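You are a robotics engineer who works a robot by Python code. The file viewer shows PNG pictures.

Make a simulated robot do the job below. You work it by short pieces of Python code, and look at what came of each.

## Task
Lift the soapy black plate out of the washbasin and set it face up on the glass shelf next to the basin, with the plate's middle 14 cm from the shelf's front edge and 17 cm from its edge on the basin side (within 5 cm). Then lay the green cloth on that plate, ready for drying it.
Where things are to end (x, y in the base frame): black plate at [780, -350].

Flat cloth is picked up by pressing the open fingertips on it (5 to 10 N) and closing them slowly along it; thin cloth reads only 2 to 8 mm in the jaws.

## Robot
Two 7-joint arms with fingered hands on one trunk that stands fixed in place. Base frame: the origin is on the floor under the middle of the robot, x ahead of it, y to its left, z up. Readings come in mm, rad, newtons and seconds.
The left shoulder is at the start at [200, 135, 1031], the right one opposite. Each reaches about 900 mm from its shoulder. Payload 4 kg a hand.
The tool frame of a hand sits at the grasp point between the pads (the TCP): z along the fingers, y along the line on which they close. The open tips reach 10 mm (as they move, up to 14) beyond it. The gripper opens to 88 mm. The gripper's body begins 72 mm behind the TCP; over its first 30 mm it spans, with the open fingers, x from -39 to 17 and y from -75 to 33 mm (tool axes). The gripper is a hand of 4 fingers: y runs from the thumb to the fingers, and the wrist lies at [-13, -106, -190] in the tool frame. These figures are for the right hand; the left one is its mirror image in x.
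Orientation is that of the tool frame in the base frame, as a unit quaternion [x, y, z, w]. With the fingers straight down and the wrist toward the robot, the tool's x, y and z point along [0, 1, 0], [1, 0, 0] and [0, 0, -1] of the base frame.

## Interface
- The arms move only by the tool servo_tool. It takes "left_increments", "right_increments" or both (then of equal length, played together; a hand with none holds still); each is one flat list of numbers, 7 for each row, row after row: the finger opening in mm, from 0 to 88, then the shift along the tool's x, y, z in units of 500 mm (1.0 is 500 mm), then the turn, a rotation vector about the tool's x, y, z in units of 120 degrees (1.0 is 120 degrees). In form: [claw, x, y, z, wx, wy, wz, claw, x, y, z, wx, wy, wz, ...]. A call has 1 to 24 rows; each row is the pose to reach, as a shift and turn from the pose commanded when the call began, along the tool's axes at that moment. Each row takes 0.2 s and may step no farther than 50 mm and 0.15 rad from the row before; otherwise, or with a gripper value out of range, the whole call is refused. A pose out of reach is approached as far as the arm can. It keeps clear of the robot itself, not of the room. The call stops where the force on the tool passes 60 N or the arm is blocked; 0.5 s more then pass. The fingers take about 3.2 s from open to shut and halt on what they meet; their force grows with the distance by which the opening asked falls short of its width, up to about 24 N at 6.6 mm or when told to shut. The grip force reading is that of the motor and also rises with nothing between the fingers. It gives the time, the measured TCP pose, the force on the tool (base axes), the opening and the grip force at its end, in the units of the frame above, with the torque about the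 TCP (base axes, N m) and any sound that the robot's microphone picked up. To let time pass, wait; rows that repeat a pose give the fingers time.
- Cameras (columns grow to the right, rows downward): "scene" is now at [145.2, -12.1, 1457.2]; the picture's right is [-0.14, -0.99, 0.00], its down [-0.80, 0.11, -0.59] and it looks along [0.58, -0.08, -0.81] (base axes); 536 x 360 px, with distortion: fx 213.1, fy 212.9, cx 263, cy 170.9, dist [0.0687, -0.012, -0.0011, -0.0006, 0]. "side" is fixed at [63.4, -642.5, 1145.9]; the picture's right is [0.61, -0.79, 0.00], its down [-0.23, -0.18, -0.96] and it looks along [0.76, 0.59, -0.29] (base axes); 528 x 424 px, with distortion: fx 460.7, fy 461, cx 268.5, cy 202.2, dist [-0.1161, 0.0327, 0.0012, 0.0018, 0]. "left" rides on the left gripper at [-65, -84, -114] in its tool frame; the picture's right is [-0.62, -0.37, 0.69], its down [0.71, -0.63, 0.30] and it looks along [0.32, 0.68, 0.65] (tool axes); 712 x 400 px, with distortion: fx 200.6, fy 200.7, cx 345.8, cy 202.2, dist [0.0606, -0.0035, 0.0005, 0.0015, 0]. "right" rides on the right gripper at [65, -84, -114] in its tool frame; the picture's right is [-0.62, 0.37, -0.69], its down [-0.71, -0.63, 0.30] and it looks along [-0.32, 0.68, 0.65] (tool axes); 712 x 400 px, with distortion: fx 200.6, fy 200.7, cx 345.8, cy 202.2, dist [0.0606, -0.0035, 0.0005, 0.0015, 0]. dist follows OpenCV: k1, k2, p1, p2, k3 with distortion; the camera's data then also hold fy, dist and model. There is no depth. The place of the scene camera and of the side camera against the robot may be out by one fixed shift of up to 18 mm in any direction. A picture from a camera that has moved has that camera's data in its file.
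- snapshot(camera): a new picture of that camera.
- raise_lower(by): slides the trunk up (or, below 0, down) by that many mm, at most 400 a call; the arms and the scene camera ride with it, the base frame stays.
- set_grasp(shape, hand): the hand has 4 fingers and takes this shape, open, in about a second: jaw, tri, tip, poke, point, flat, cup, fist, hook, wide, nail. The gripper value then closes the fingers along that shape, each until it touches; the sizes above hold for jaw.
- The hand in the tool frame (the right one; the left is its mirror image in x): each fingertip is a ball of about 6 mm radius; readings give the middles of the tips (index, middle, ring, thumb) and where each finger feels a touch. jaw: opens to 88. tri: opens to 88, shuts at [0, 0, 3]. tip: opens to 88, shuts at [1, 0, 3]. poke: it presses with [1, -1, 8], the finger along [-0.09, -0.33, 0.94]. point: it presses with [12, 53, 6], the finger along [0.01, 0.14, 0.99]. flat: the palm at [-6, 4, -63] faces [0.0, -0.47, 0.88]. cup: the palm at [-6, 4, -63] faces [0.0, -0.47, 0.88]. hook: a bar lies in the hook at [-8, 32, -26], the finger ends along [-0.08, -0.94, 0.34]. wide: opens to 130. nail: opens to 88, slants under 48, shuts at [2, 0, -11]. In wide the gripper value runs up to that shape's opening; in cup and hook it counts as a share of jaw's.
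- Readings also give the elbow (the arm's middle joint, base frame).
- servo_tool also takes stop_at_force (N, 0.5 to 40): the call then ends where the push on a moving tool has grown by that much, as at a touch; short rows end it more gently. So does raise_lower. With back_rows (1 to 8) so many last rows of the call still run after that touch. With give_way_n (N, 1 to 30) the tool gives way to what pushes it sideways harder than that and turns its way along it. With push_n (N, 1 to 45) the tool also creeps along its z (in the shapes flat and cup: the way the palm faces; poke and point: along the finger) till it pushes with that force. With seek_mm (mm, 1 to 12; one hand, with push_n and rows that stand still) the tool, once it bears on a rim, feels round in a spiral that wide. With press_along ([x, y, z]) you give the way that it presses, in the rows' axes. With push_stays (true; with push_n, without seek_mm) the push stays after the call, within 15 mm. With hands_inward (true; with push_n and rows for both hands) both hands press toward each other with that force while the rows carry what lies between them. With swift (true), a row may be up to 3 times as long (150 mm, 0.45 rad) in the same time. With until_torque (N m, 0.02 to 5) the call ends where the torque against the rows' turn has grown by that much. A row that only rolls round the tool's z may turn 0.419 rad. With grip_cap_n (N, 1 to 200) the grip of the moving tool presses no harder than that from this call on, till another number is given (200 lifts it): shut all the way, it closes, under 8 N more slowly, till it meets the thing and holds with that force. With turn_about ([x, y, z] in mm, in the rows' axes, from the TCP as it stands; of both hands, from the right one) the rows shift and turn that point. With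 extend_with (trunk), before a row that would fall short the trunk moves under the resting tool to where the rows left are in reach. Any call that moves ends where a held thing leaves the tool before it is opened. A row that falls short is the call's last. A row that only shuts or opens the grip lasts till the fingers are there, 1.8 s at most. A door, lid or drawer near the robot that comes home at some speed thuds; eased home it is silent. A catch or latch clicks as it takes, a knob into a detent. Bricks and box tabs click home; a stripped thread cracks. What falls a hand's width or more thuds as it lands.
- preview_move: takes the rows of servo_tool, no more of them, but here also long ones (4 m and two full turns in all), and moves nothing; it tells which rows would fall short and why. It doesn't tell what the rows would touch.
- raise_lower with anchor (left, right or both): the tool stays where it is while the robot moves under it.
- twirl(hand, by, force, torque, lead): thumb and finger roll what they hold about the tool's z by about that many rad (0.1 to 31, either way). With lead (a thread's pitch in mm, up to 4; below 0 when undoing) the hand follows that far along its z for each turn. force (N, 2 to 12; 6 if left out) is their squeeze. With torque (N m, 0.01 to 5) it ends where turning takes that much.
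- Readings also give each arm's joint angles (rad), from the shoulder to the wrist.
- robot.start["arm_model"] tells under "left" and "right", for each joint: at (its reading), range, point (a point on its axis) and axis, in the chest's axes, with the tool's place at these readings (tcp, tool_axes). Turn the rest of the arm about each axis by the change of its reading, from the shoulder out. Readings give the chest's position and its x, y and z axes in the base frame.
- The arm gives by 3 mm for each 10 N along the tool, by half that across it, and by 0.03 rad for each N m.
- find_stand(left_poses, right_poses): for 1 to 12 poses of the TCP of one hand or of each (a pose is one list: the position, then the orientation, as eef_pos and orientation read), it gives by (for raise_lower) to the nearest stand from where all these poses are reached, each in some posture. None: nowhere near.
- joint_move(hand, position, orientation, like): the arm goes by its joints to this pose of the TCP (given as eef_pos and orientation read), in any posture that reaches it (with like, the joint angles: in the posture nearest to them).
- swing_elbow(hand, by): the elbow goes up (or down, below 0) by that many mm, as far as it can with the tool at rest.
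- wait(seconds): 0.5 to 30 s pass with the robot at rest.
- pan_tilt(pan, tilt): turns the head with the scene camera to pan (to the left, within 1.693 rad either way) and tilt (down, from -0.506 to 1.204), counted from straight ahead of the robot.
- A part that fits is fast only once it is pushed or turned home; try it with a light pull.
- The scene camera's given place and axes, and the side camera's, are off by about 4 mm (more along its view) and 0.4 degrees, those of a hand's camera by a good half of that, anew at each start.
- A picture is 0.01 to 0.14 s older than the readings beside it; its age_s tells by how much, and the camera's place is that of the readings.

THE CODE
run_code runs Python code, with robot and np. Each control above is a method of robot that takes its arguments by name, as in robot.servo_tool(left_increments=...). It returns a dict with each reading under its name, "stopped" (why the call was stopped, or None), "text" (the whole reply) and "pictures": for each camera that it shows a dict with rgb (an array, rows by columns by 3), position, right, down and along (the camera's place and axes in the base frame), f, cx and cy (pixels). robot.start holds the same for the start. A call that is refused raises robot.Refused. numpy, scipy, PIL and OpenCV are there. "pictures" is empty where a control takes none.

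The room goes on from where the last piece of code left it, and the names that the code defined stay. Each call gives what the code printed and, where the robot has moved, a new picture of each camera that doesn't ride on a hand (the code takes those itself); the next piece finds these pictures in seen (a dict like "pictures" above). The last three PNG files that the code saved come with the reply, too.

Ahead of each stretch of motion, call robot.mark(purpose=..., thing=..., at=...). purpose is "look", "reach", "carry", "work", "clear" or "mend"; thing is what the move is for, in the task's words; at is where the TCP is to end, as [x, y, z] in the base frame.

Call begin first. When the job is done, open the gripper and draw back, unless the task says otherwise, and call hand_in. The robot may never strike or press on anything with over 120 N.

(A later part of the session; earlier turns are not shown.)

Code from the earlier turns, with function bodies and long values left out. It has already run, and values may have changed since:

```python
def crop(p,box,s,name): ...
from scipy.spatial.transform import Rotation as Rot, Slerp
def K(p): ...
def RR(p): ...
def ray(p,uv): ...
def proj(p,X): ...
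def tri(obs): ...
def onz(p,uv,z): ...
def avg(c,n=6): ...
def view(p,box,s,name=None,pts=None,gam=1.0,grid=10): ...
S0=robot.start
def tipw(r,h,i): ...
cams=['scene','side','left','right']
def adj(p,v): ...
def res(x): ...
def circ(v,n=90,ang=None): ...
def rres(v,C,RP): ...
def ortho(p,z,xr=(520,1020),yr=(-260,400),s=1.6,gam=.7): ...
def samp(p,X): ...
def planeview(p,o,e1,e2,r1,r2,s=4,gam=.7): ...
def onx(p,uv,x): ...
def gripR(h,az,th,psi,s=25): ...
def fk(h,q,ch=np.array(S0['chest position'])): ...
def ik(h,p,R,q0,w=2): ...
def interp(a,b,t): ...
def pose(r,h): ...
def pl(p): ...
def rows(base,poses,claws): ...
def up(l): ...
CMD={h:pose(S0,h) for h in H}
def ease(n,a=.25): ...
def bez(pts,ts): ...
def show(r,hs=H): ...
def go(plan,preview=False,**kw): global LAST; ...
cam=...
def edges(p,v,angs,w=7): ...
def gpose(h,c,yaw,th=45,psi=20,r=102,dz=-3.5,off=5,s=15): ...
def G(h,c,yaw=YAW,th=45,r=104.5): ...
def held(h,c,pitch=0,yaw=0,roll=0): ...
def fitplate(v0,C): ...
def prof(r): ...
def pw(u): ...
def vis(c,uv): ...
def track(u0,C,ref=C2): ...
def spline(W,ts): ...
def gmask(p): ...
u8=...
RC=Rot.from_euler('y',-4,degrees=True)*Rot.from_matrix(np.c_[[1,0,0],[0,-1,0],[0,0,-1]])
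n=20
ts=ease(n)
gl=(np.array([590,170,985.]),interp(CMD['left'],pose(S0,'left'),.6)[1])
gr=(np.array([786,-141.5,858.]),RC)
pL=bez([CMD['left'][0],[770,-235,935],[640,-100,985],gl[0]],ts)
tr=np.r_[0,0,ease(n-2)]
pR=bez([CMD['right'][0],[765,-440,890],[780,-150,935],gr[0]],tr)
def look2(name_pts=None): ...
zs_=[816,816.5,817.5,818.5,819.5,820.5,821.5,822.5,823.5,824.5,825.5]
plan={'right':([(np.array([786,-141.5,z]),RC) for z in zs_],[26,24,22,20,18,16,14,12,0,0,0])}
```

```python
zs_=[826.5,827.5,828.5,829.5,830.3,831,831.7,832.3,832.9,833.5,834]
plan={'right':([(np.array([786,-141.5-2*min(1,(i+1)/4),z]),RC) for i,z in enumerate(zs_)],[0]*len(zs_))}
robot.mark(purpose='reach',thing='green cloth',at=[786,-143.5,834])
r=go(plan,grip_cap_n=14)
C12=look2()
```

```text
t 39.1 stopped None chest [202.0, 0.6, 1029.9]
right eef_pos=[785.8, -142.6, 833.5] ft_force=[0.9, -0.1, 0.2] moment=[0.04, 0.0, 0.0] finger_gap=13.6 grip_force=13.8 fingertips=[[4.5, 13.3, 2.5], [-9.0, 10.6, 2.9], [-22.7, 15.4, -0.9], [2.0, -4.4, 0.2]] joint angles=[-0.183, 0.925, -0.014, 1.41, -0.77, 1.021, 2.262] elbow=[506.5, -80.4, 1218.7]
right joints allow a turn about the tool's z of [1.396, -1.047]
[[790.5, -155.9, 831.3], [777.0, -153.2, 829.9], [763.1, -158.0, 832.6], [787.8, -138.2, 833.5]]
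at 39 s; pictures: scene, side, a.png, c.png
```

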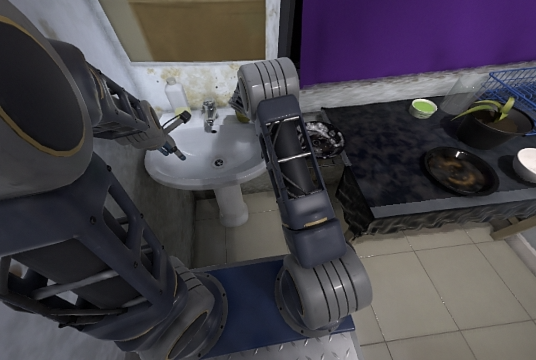

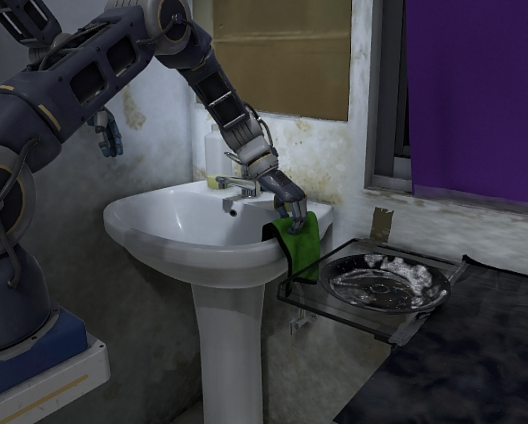

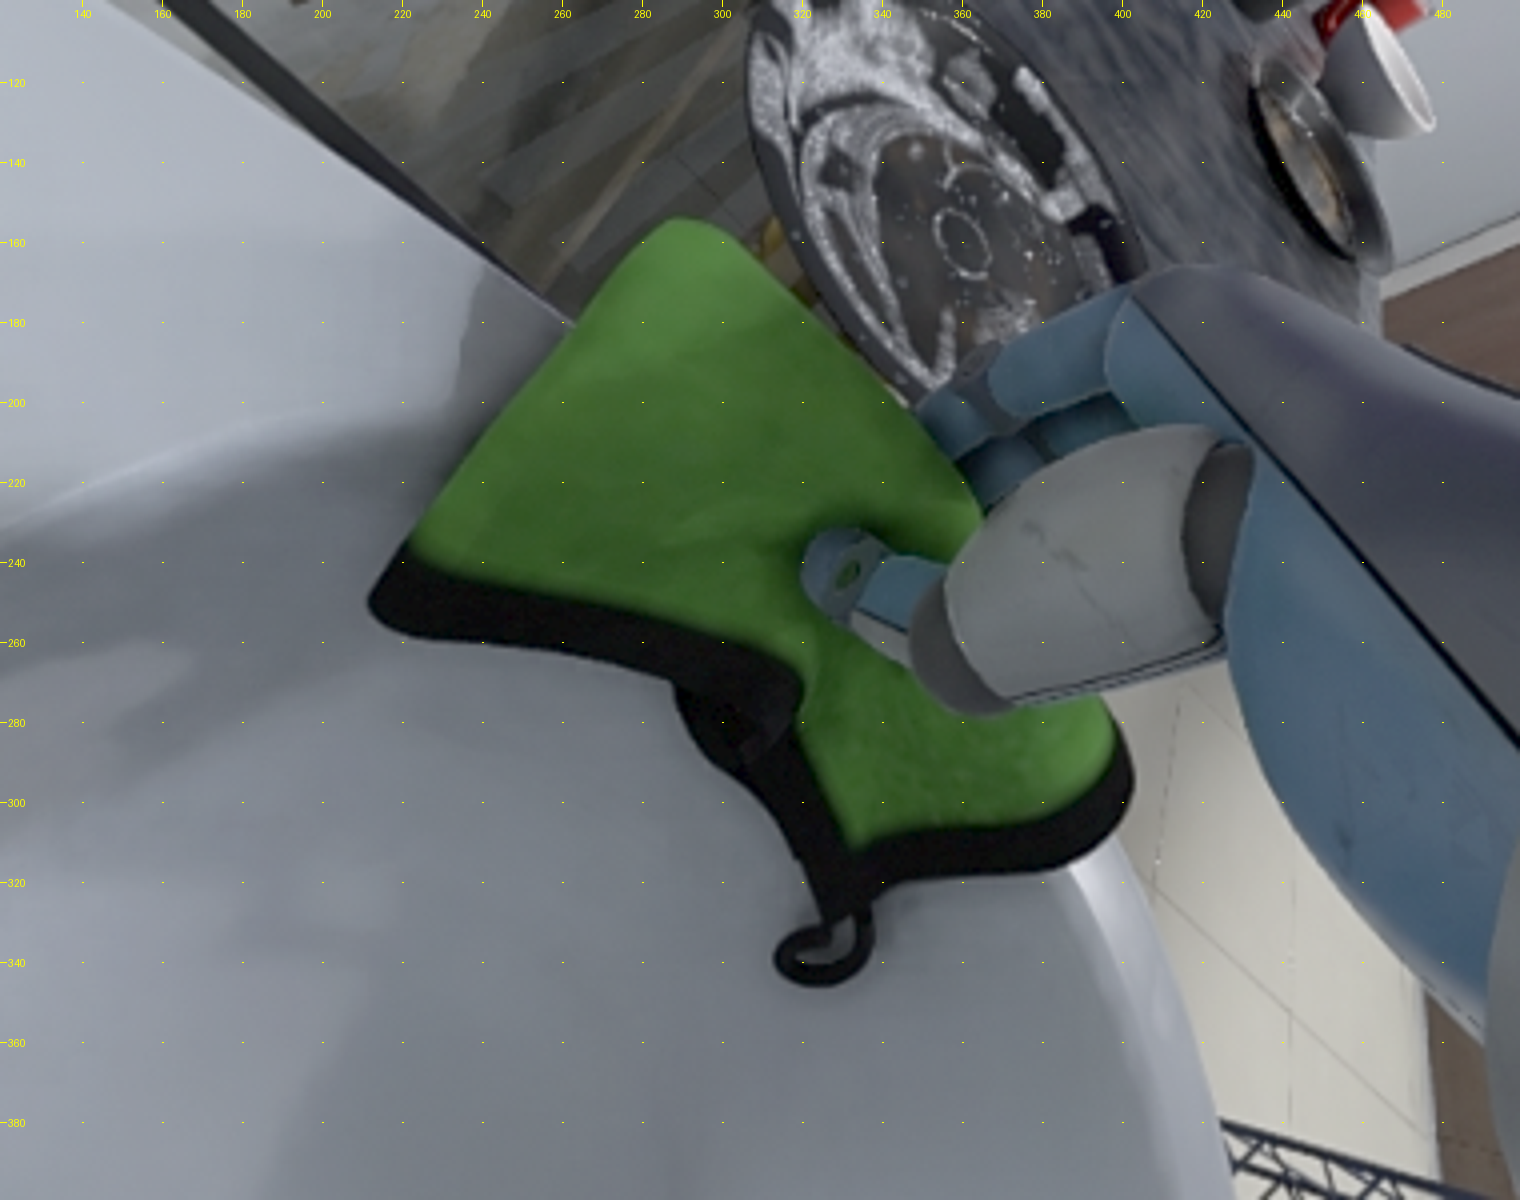

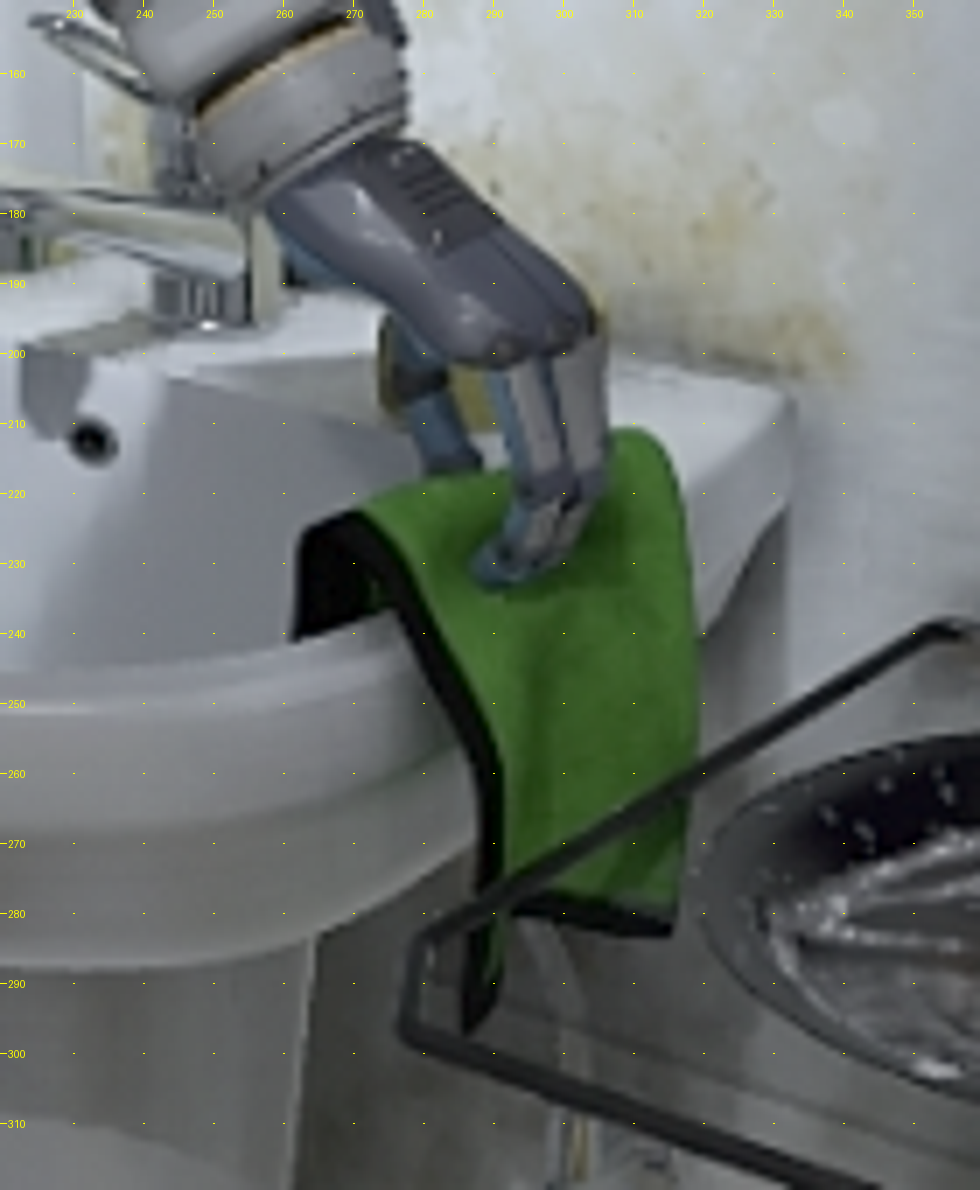

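```python
n=22
Q=spline([[786,-143.5,834],[786,-146,870],[786,-160,915],[786,-205,948],[786,-290,955],[786,-380,948],[786,-435,935]],ease(n,.35))
plan={'right':([(q,RC) for q in Q],[0]*n)}
if go(plan,True):
    robot.mark(purpose='carry',thing='green cloth',at=[786,-435,935])
    r=go(plan,grip_cap_n=16)
    def look3():
        C={c:cam(c,3) for c in cams}
        view(C['right'],(60,20,560,400),3,'a.png',gam=.6,grid=20)
        view(C['scene'],(240,70,400,190),7,'b.png',gam=.6,grid=20)
        view(C['side'],(270,130,500,350),5,'c.png',gam=.7)
        return C
    C13=look3()
```

```text
every row is in reach
right fingertips at the last pose, as now bent (base frame): [[789.0, -447.0, 932.0], [776.0, -445.0, 931.0], [762.0, -446.0, 934.0], [786.0, -430.0, 935.0]]
t 48.1 stopped None chest [202.5, -0.1, 1029.9]
right eef_pos=[785.2, -435.1, 934.6] ft_force=[0.4, 0.0, -0.4] moment=[0.05, 0.03, -0.03] finger_gap=7.9 grip_force=16.3 fingertips=[[5.9, 13.2, 4.3], [-10.0, 10.0, 3.3], [-21.8, 2.0, -1.5], [2.1, -3.7, -0.9]] joint angles=[0.312, 0.834, -0.04, 1.239, -0.724, 0.906, 1.677] elbow=[478.4, -226.0, 1248.8]
right joints allow a turn about the tool's z of [0.698, -2.618]
at 48 s; pictures: scene, side, a.png, b.png, c.png
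```

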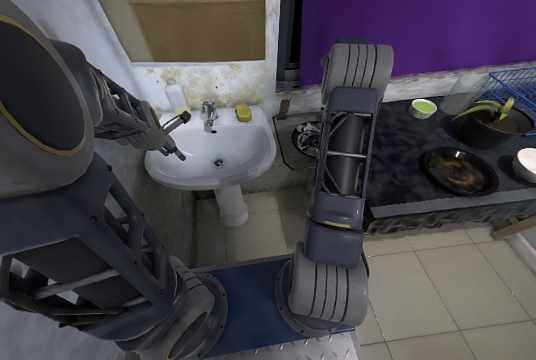

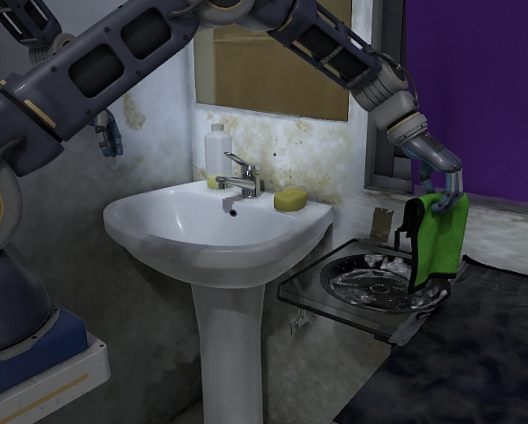

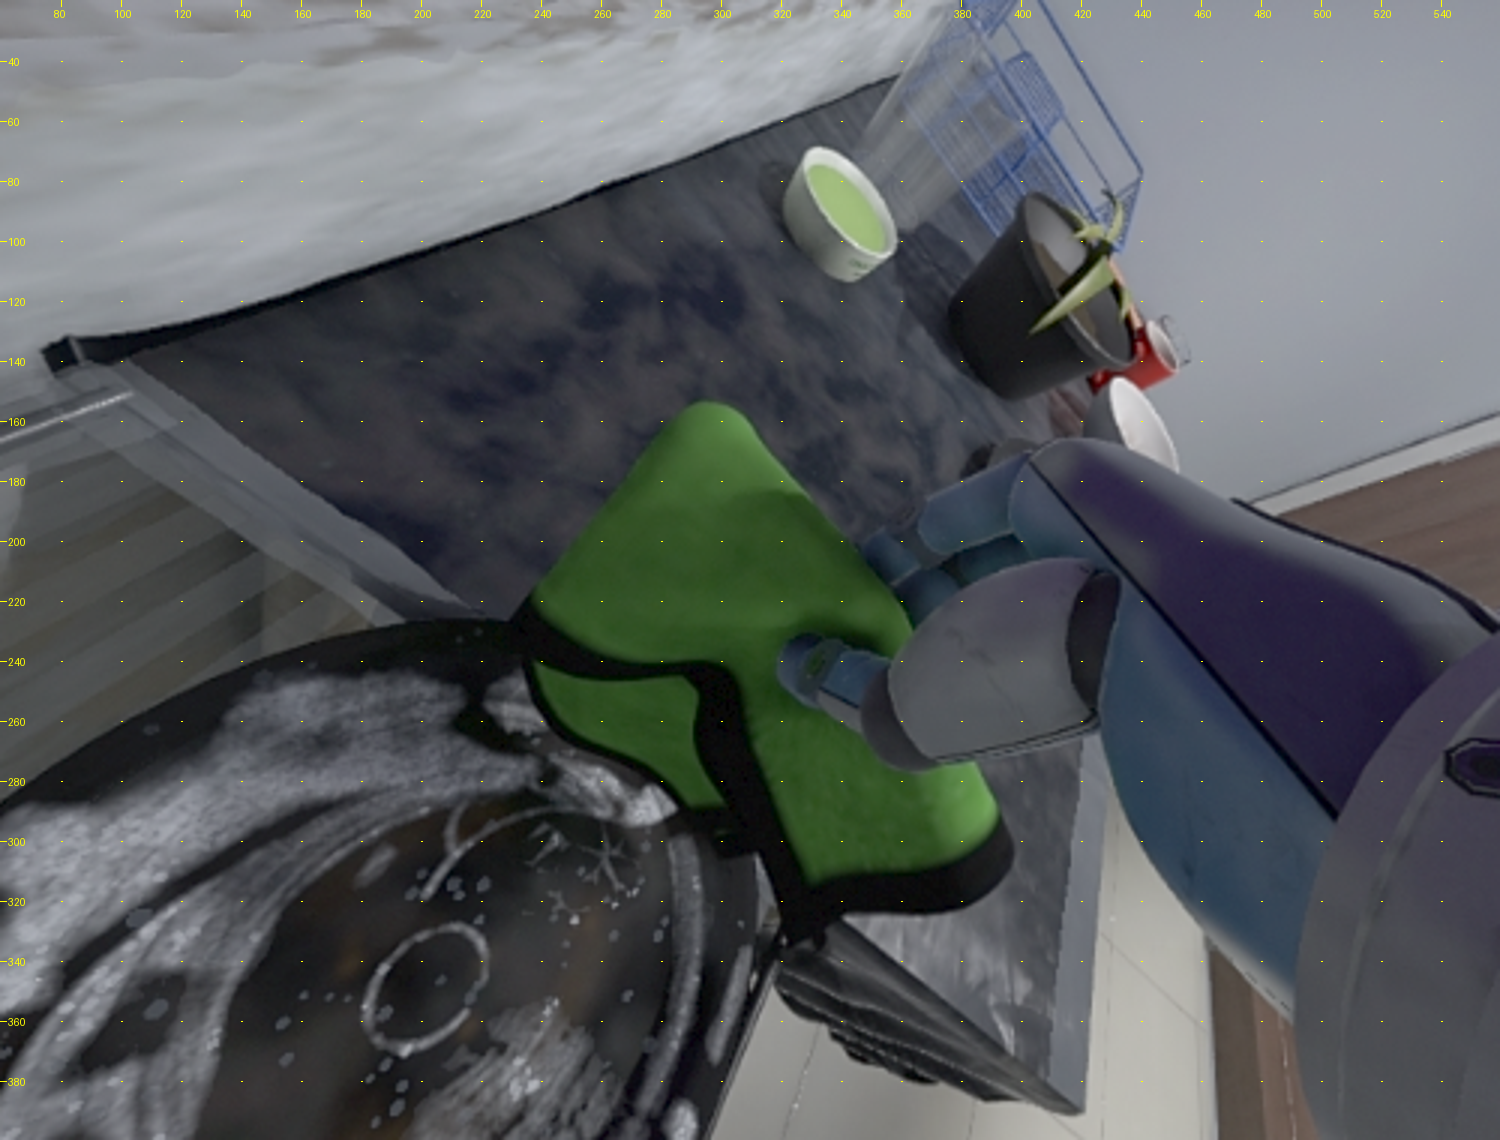

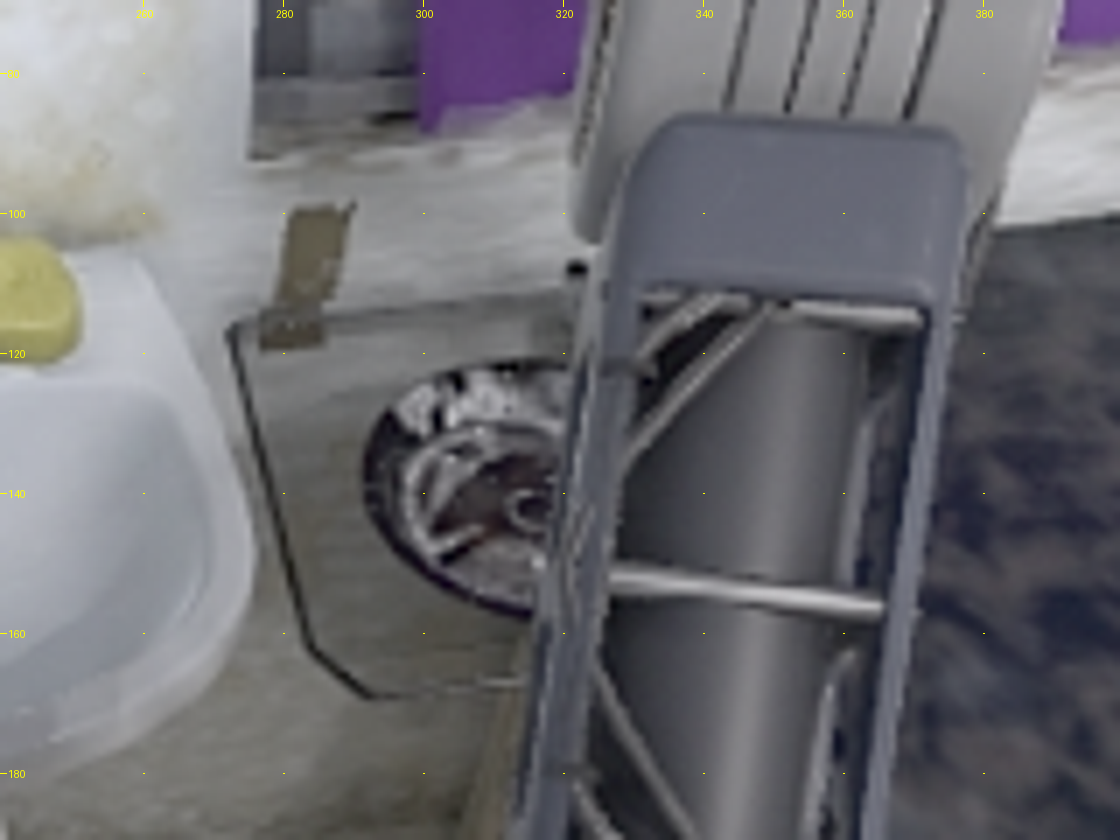

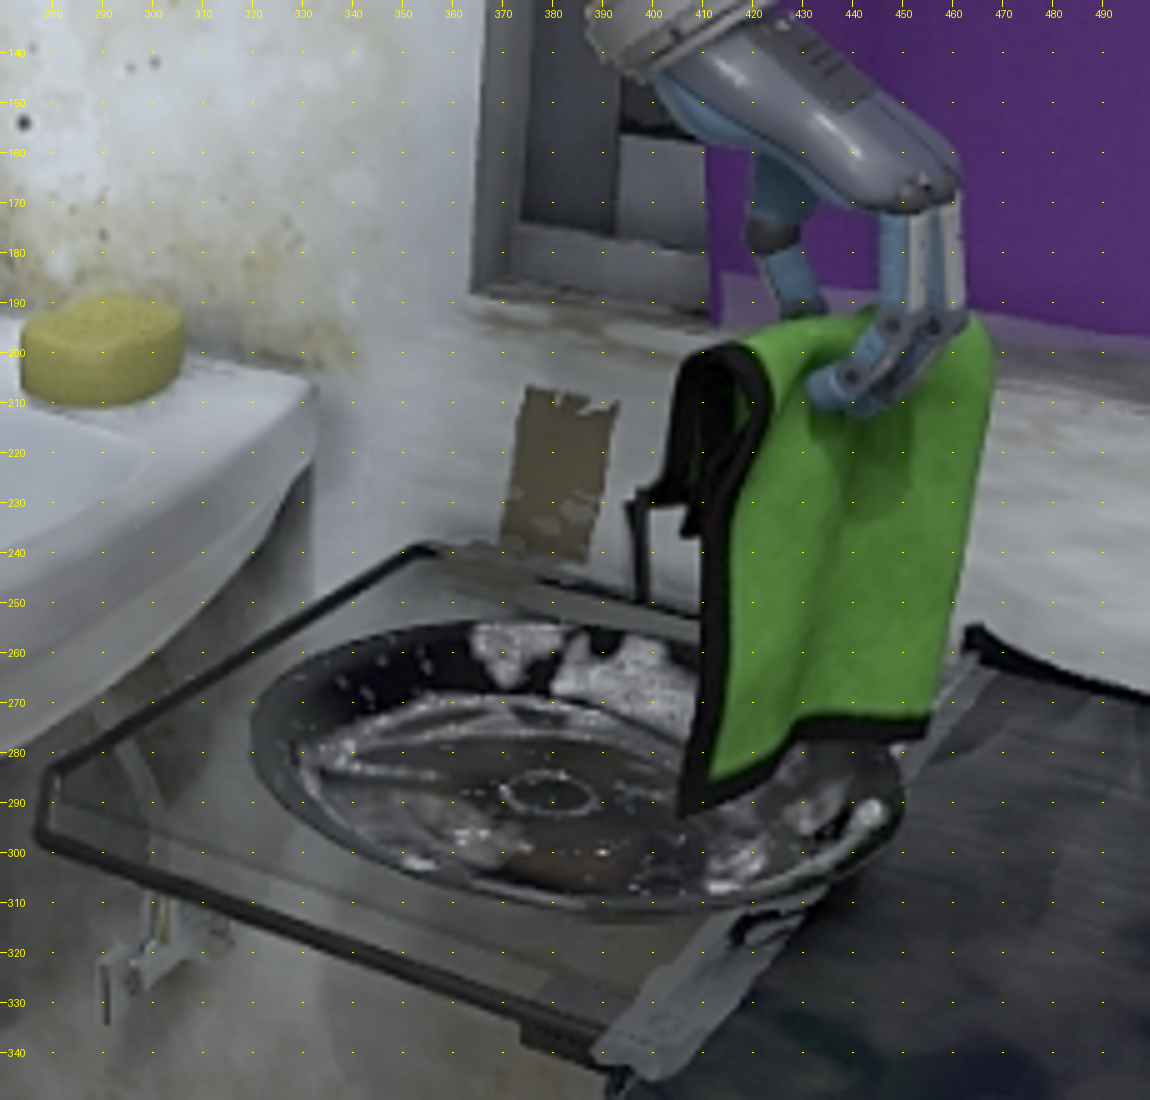

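```python
print(tri([(C13['side'],(406,292)),(C13['right'],(299,305))]),tri([(C13['side'],(455,277)),(C13['right'],(234,240))]),tri([(C13['side'],(399,229)),(C13['right'],(322,335))]))
n=14
Q=spline([[786,-435,935,0],[786,-420,908,9],[786,-396,880,17],[786,-366,848,19],[786,-340,816,14]],ease(n,.25))
tiltR=lambda a:Rot.from_euler('x',-a,degrees=True)*RC
print(tiltR(15).apply([0,0,1]))
plan={'right':([(q[:3],tiltR(q[3])) for q in Q],[0]*n)}
if tiltR(15).apply([0,0,1])[1]<0 and go(plan,True):
    robot.mark(purpose='carry',thing='green cloth',at=[786,-325,778])
    r=go(plan)
    C14=look3()
```

```text
(array([ 721.7, -418.4,  798.6]), [array([2. , 0.1]), array([-0.7,  3. ])]) (array([ 836.5, -449.7,  787.7]), [array([-6.4,  0.9]), array([ 4.3, -8.8])]) (array([ 738. , -387.7,  895.2]), [array([0.2, 0. ]), array([-0.1,  0.4])])
[ 0.07  -0.258 -0.964]
every row is in reach
right fingertips at the last pose, as now bent (base frame): [[792.0, -352.0, 815.0], [776.0, -349.0, 814.0], [764.0, -341.0, 815.0], [788.0, -335.0, 815.0]]
t 55.5 stopped None chest [201.7, 0.1, 1030.4]
right eef_pos=[786.7, -340.3, 814.7] ft_force=[0.3, 0.5, 0.2] moment=[0.03, -0.01, 0.0] finger_gap=7.9 grip_force=15.9 fingertips=[[5.9, 13.2, 4.3], [-10.0, 10.0, 3.3], [-21.8, 2.0, -1.5], [2.1, -3.7, -0.9]] joint angles=[-0.044, 1.018, -0.232, 1.426, -0.997, 0.85, 2.264] elbow=[527.1, -129.5, 1187.9]
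right joints allow a turn about the tool's z of [1.396, -3.665]
at 56 s; pictures: scene, side, a.png, b.png, c.png
```

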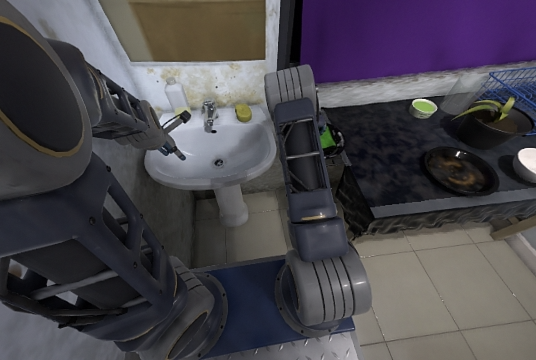

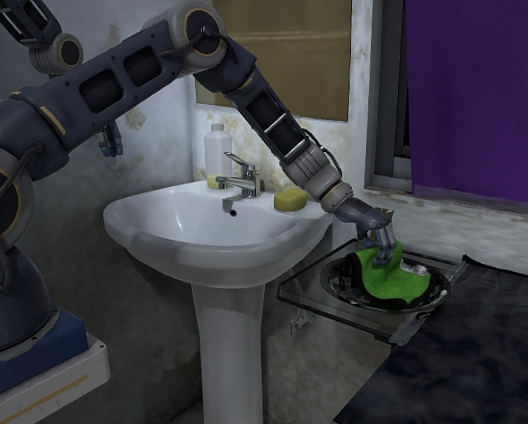

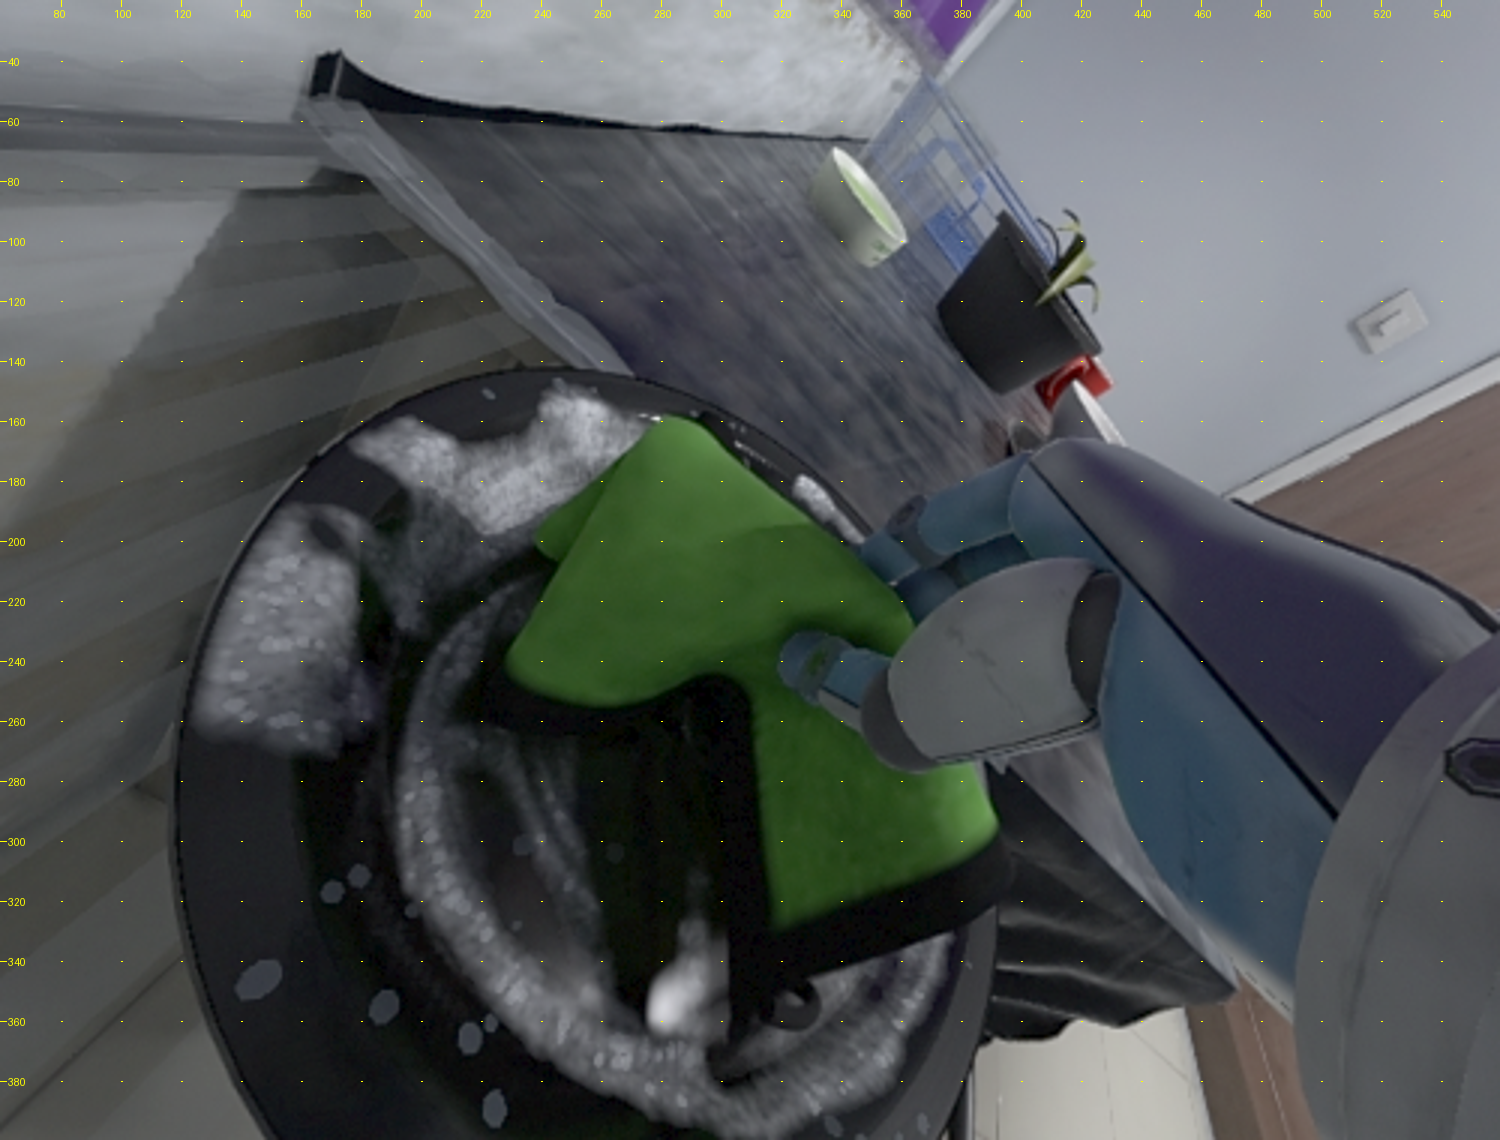

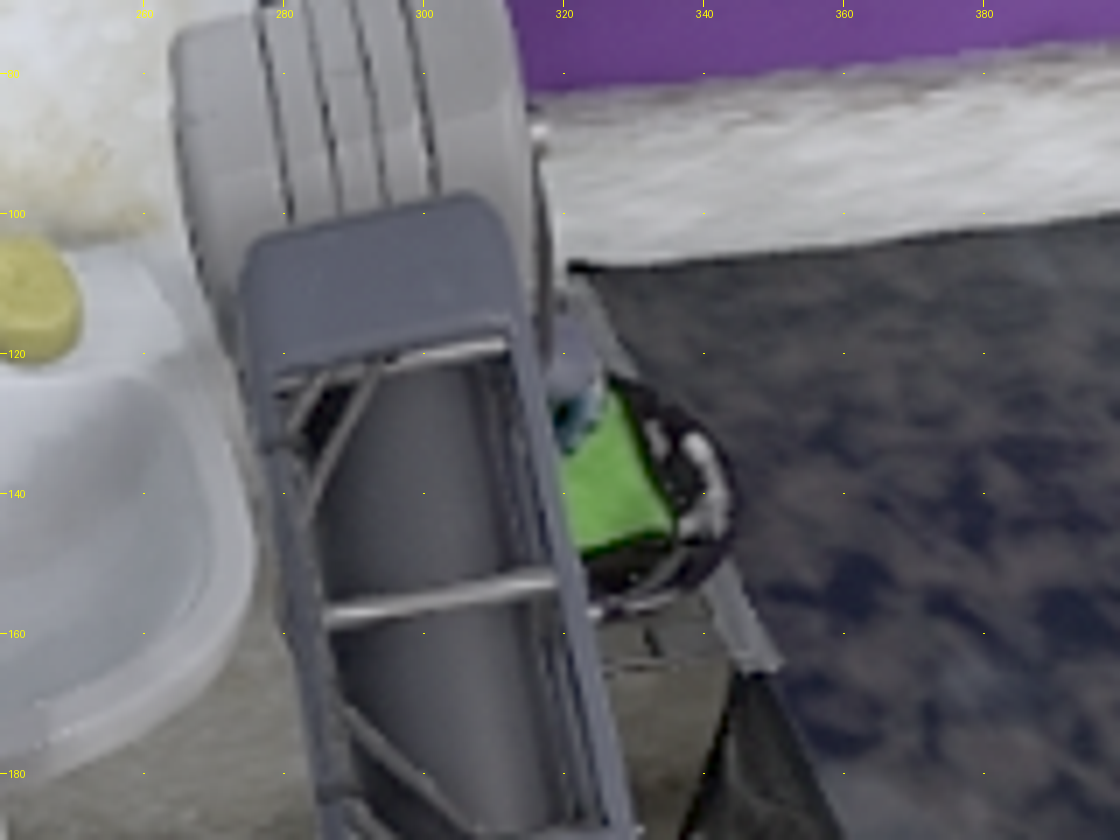

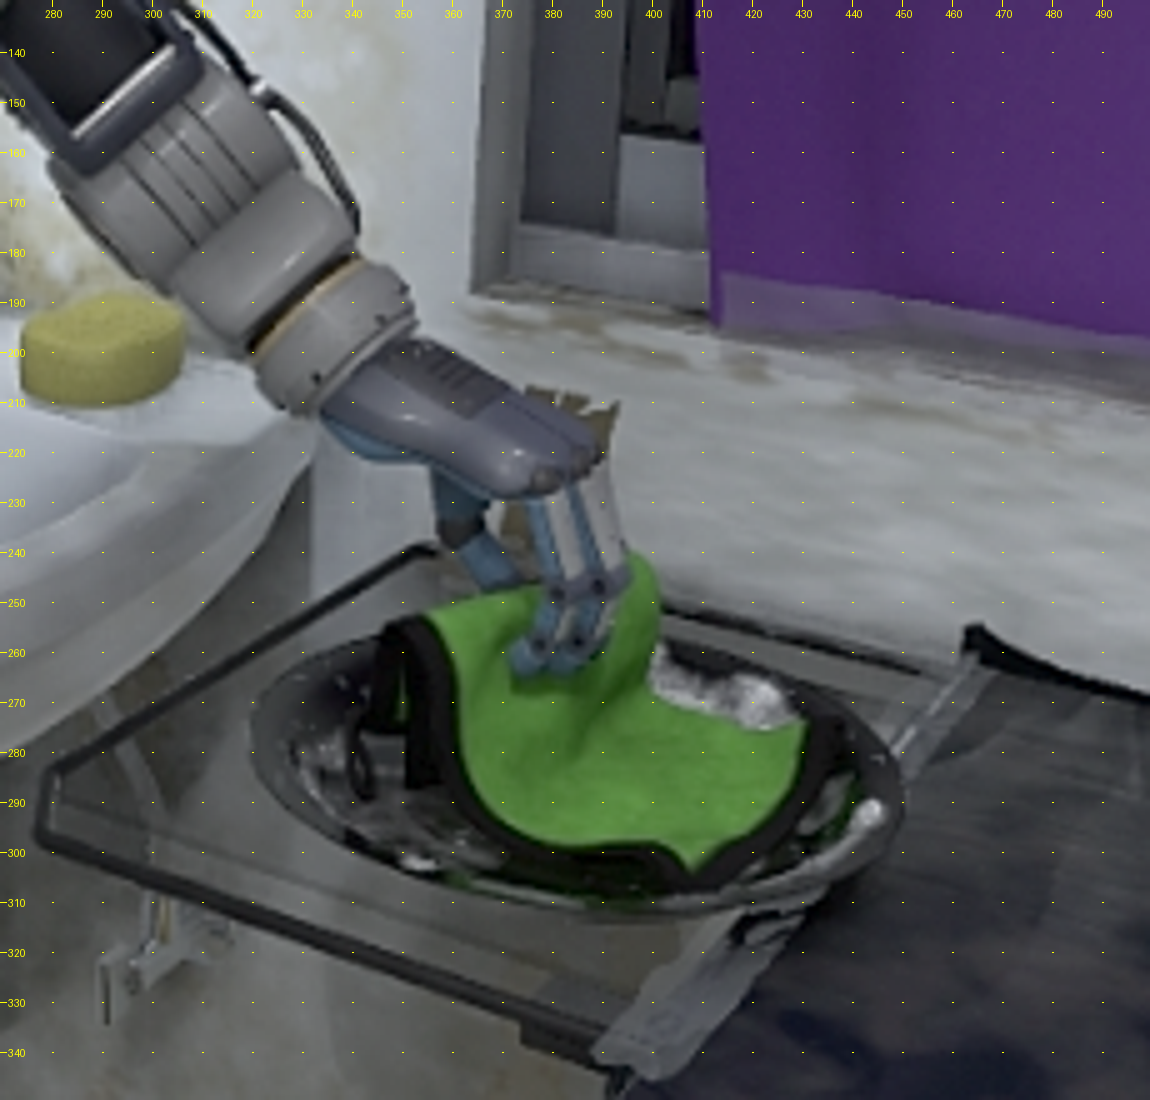

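```python
n=6
Q=spline([[786,-340,816,14],[786,-329,800,5],[786,-322,782,0]],ease(n,.3))
plan={'right':([(q[:3],tiltR(q[3])) for q in Q],[0]*n)}
robot.mark(purpose='carry',thing='green cloth',at=[786,-322,782])
r=go(plan)
if r['stopped'] is None:
    robot.mark(purpose='clear',thing='green cloth',at=[780,-322,865])
    ps=[[786,-322,782],[786,-322,786],[786,-322,795],[785,-322,810],[784,-322,830],[782,-322,850],[780,-322,865]]
    r=go({'right':([(np.array(p,float),RC) for p in ps],[56]+[70]*6)})
C15=look3()
```

```text
t 57.3 stopped None chest [201.7, 0.1, 1030.4]
right eef_pos=[785.8, -321.0, 782.2] ft_force=[0.9, -0.3, 0.1] moment=[-0.03, -0.01, 0.02] finger_gap=7.8 grip_force=15.8 fingertips=[[5.6, 11.9, 3.3], [-10.4, 9.1, 2.7], [-21.8, 2.0, -1.5], [2.1, -3.7, -0.9]] joint angles=[0.082, 1.019, -0.098, 1.408, -0.864, 0.756, 2.133] elbow=[526.8, -165.2, 1185.1]
right joints allow a turn about the tool's z of [1.222, -0.524]
t 60.0 stopped None chest [202.5, 1.0, 1031.0]
right eef_pos=[779.0, -320.9, 865.0] ft_force=[-0.3, -0.2, -0.3] moment=[0.01, -0.01, 0.01] finger_gap=68.9 grip_force=0.0 fingertips=[[4.5, 40.6, 3.3], [-9.4, 40.7, 3.2], [-23.4, 40.8, -0.4], [0.3, -41.1, 2.8]] joint angles=[0.108, 0.85, -0.054, 1.459, -0.833, 0.852, 2.032] elbow=[493.7, -170.4, 1240.0]
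right joints allow a turn about the tool's z of [1.396, -0.873]
at 60 s; pictures: scene, side, a.png, b.png, c.png
```

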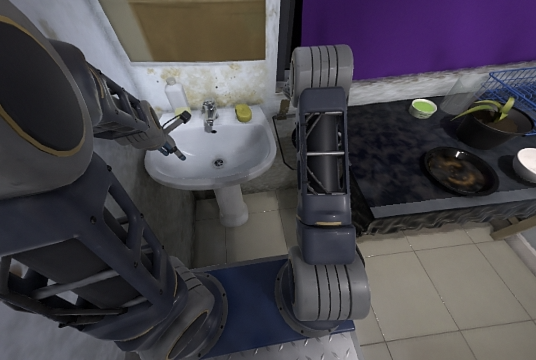

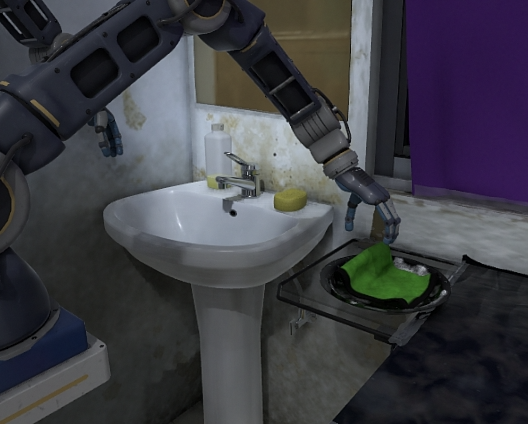

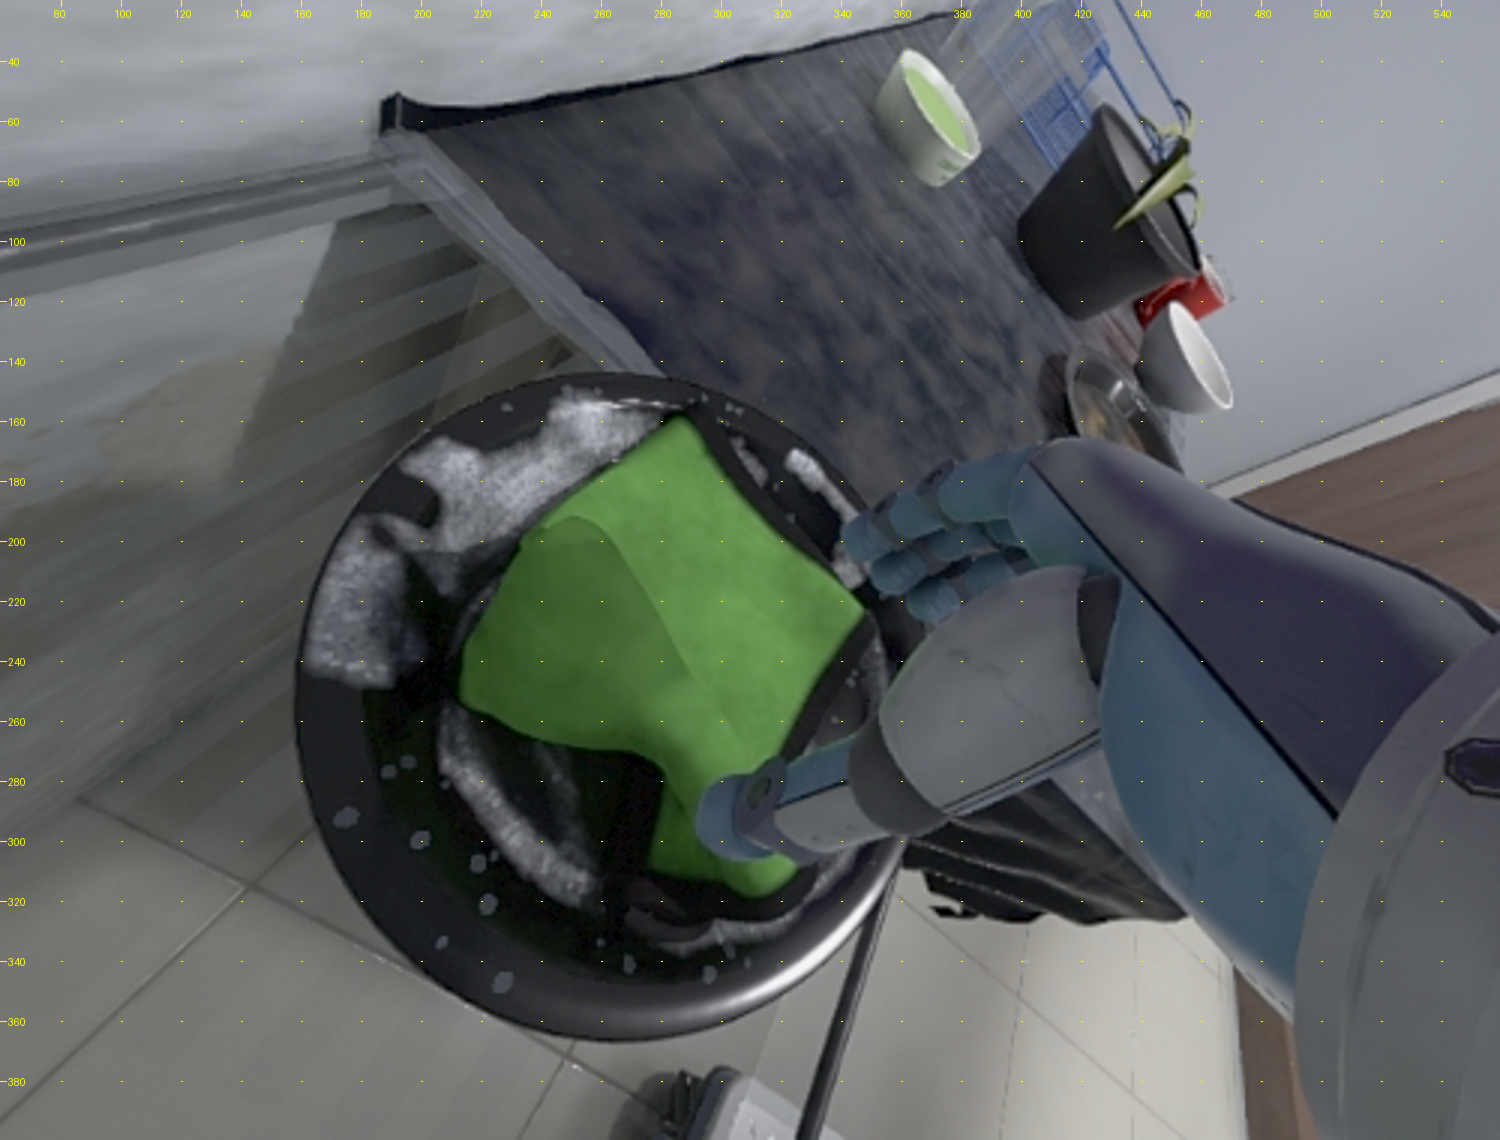

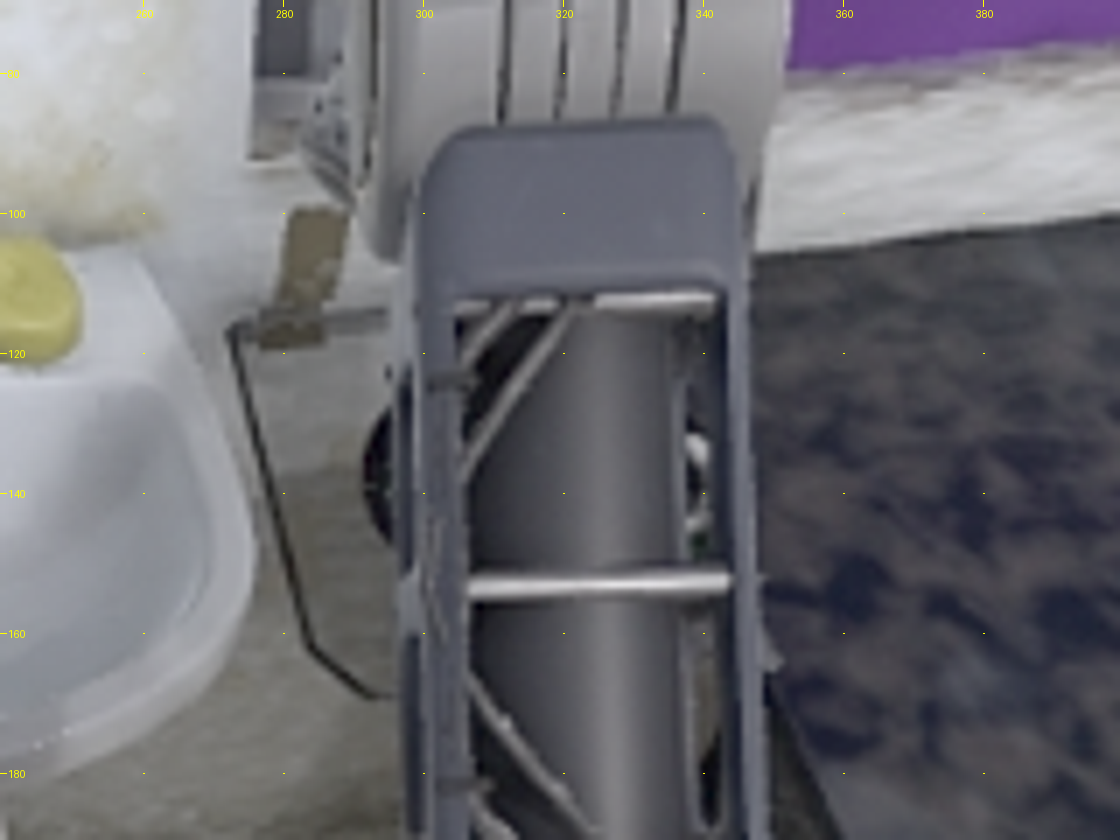

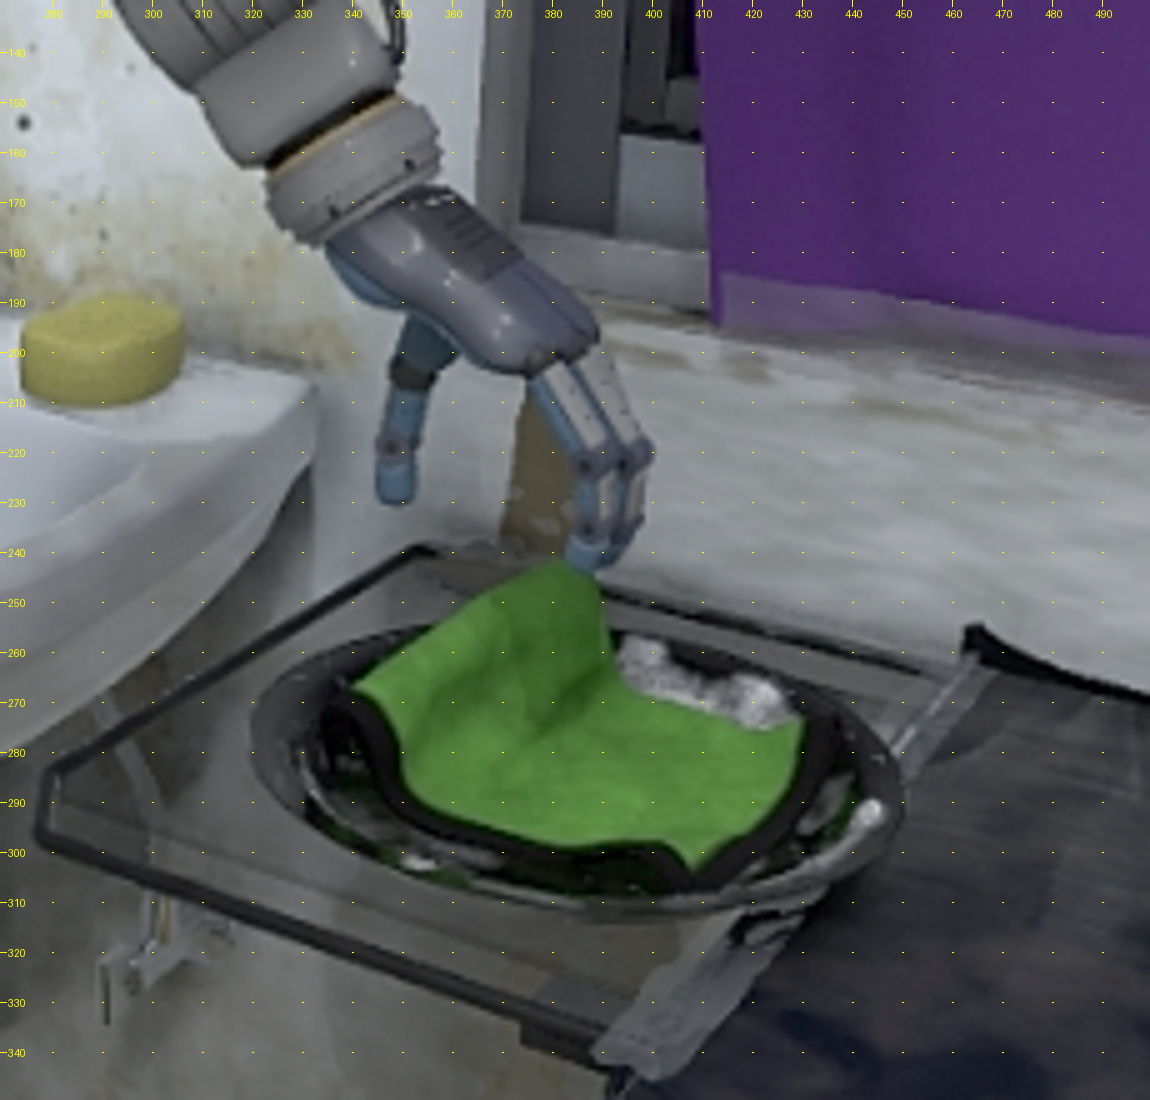

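```python
n=12;ts=ease(n);gr=(np.array([520,-380,1020.]),interp(CMD['right'],pose(S0,'right'),.7)[1])
pR=bez([CMD['right'][0],[750,-325,970],gr[0]],ts)
plan={'right':([(p,interp(CMD['right'],gr,t)[1]) for p,t in zip(pR,ts)],[88]*n)}
if go(plan,True):
    robot.mark(purpose='clear',thing='green cloth',at=[520,-380,1020])
    r=go(plan)
C16={c:cam(c,3) for c in cams}
pts=[('red',circ(np.r_[u8[:5],117.7]))]
view(C15['right'],(60,20,560,400),2,'a.png',gam=.6,grid=20,pts=pts)
view(C16['scene'],(130,60,400,200),6,'b.png',gam=.7,grid=20,pts=pts)
view(C16['side'],(180,110,500,360),4,'c.png',gam=.7,grid=20)
```

```text
every row is in reach
right fingertips at the last pose, as now bent (base frame): [[557.0, -393.0, 1016.0], [551.0, -405.0, 1014.0], [545.0, -418.0, 1018.0], [482.0, -360.0, 1015.0]]
t 63.1 stopped None chest [202.6, -0.3, 1031.3]
right eef_pos=[520.0, -378.5, 1019.4] ft_force=[1.1, -0.1, -0.5] moment=[0.0, 0.01, 0.0] finger_gap=81.1 grip_force=0.0 fingertips=[[5.5, 50.9, 2.0], [-9.3, 49.9, 3.9], [-23.0, 50.8, 0.1], [0.3, -50.0, 0.1]] joint angles=[1.623, -0.009, 0.845, 2.304, 0.803, 0.293, -1.009] elbow=[226.6, -156.8, 1390.5]
right joints allow a turn about the tool's z of [0.0, -3.665]
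at 63 s; pictures: scene, side, a.png, b.png, c.png
```

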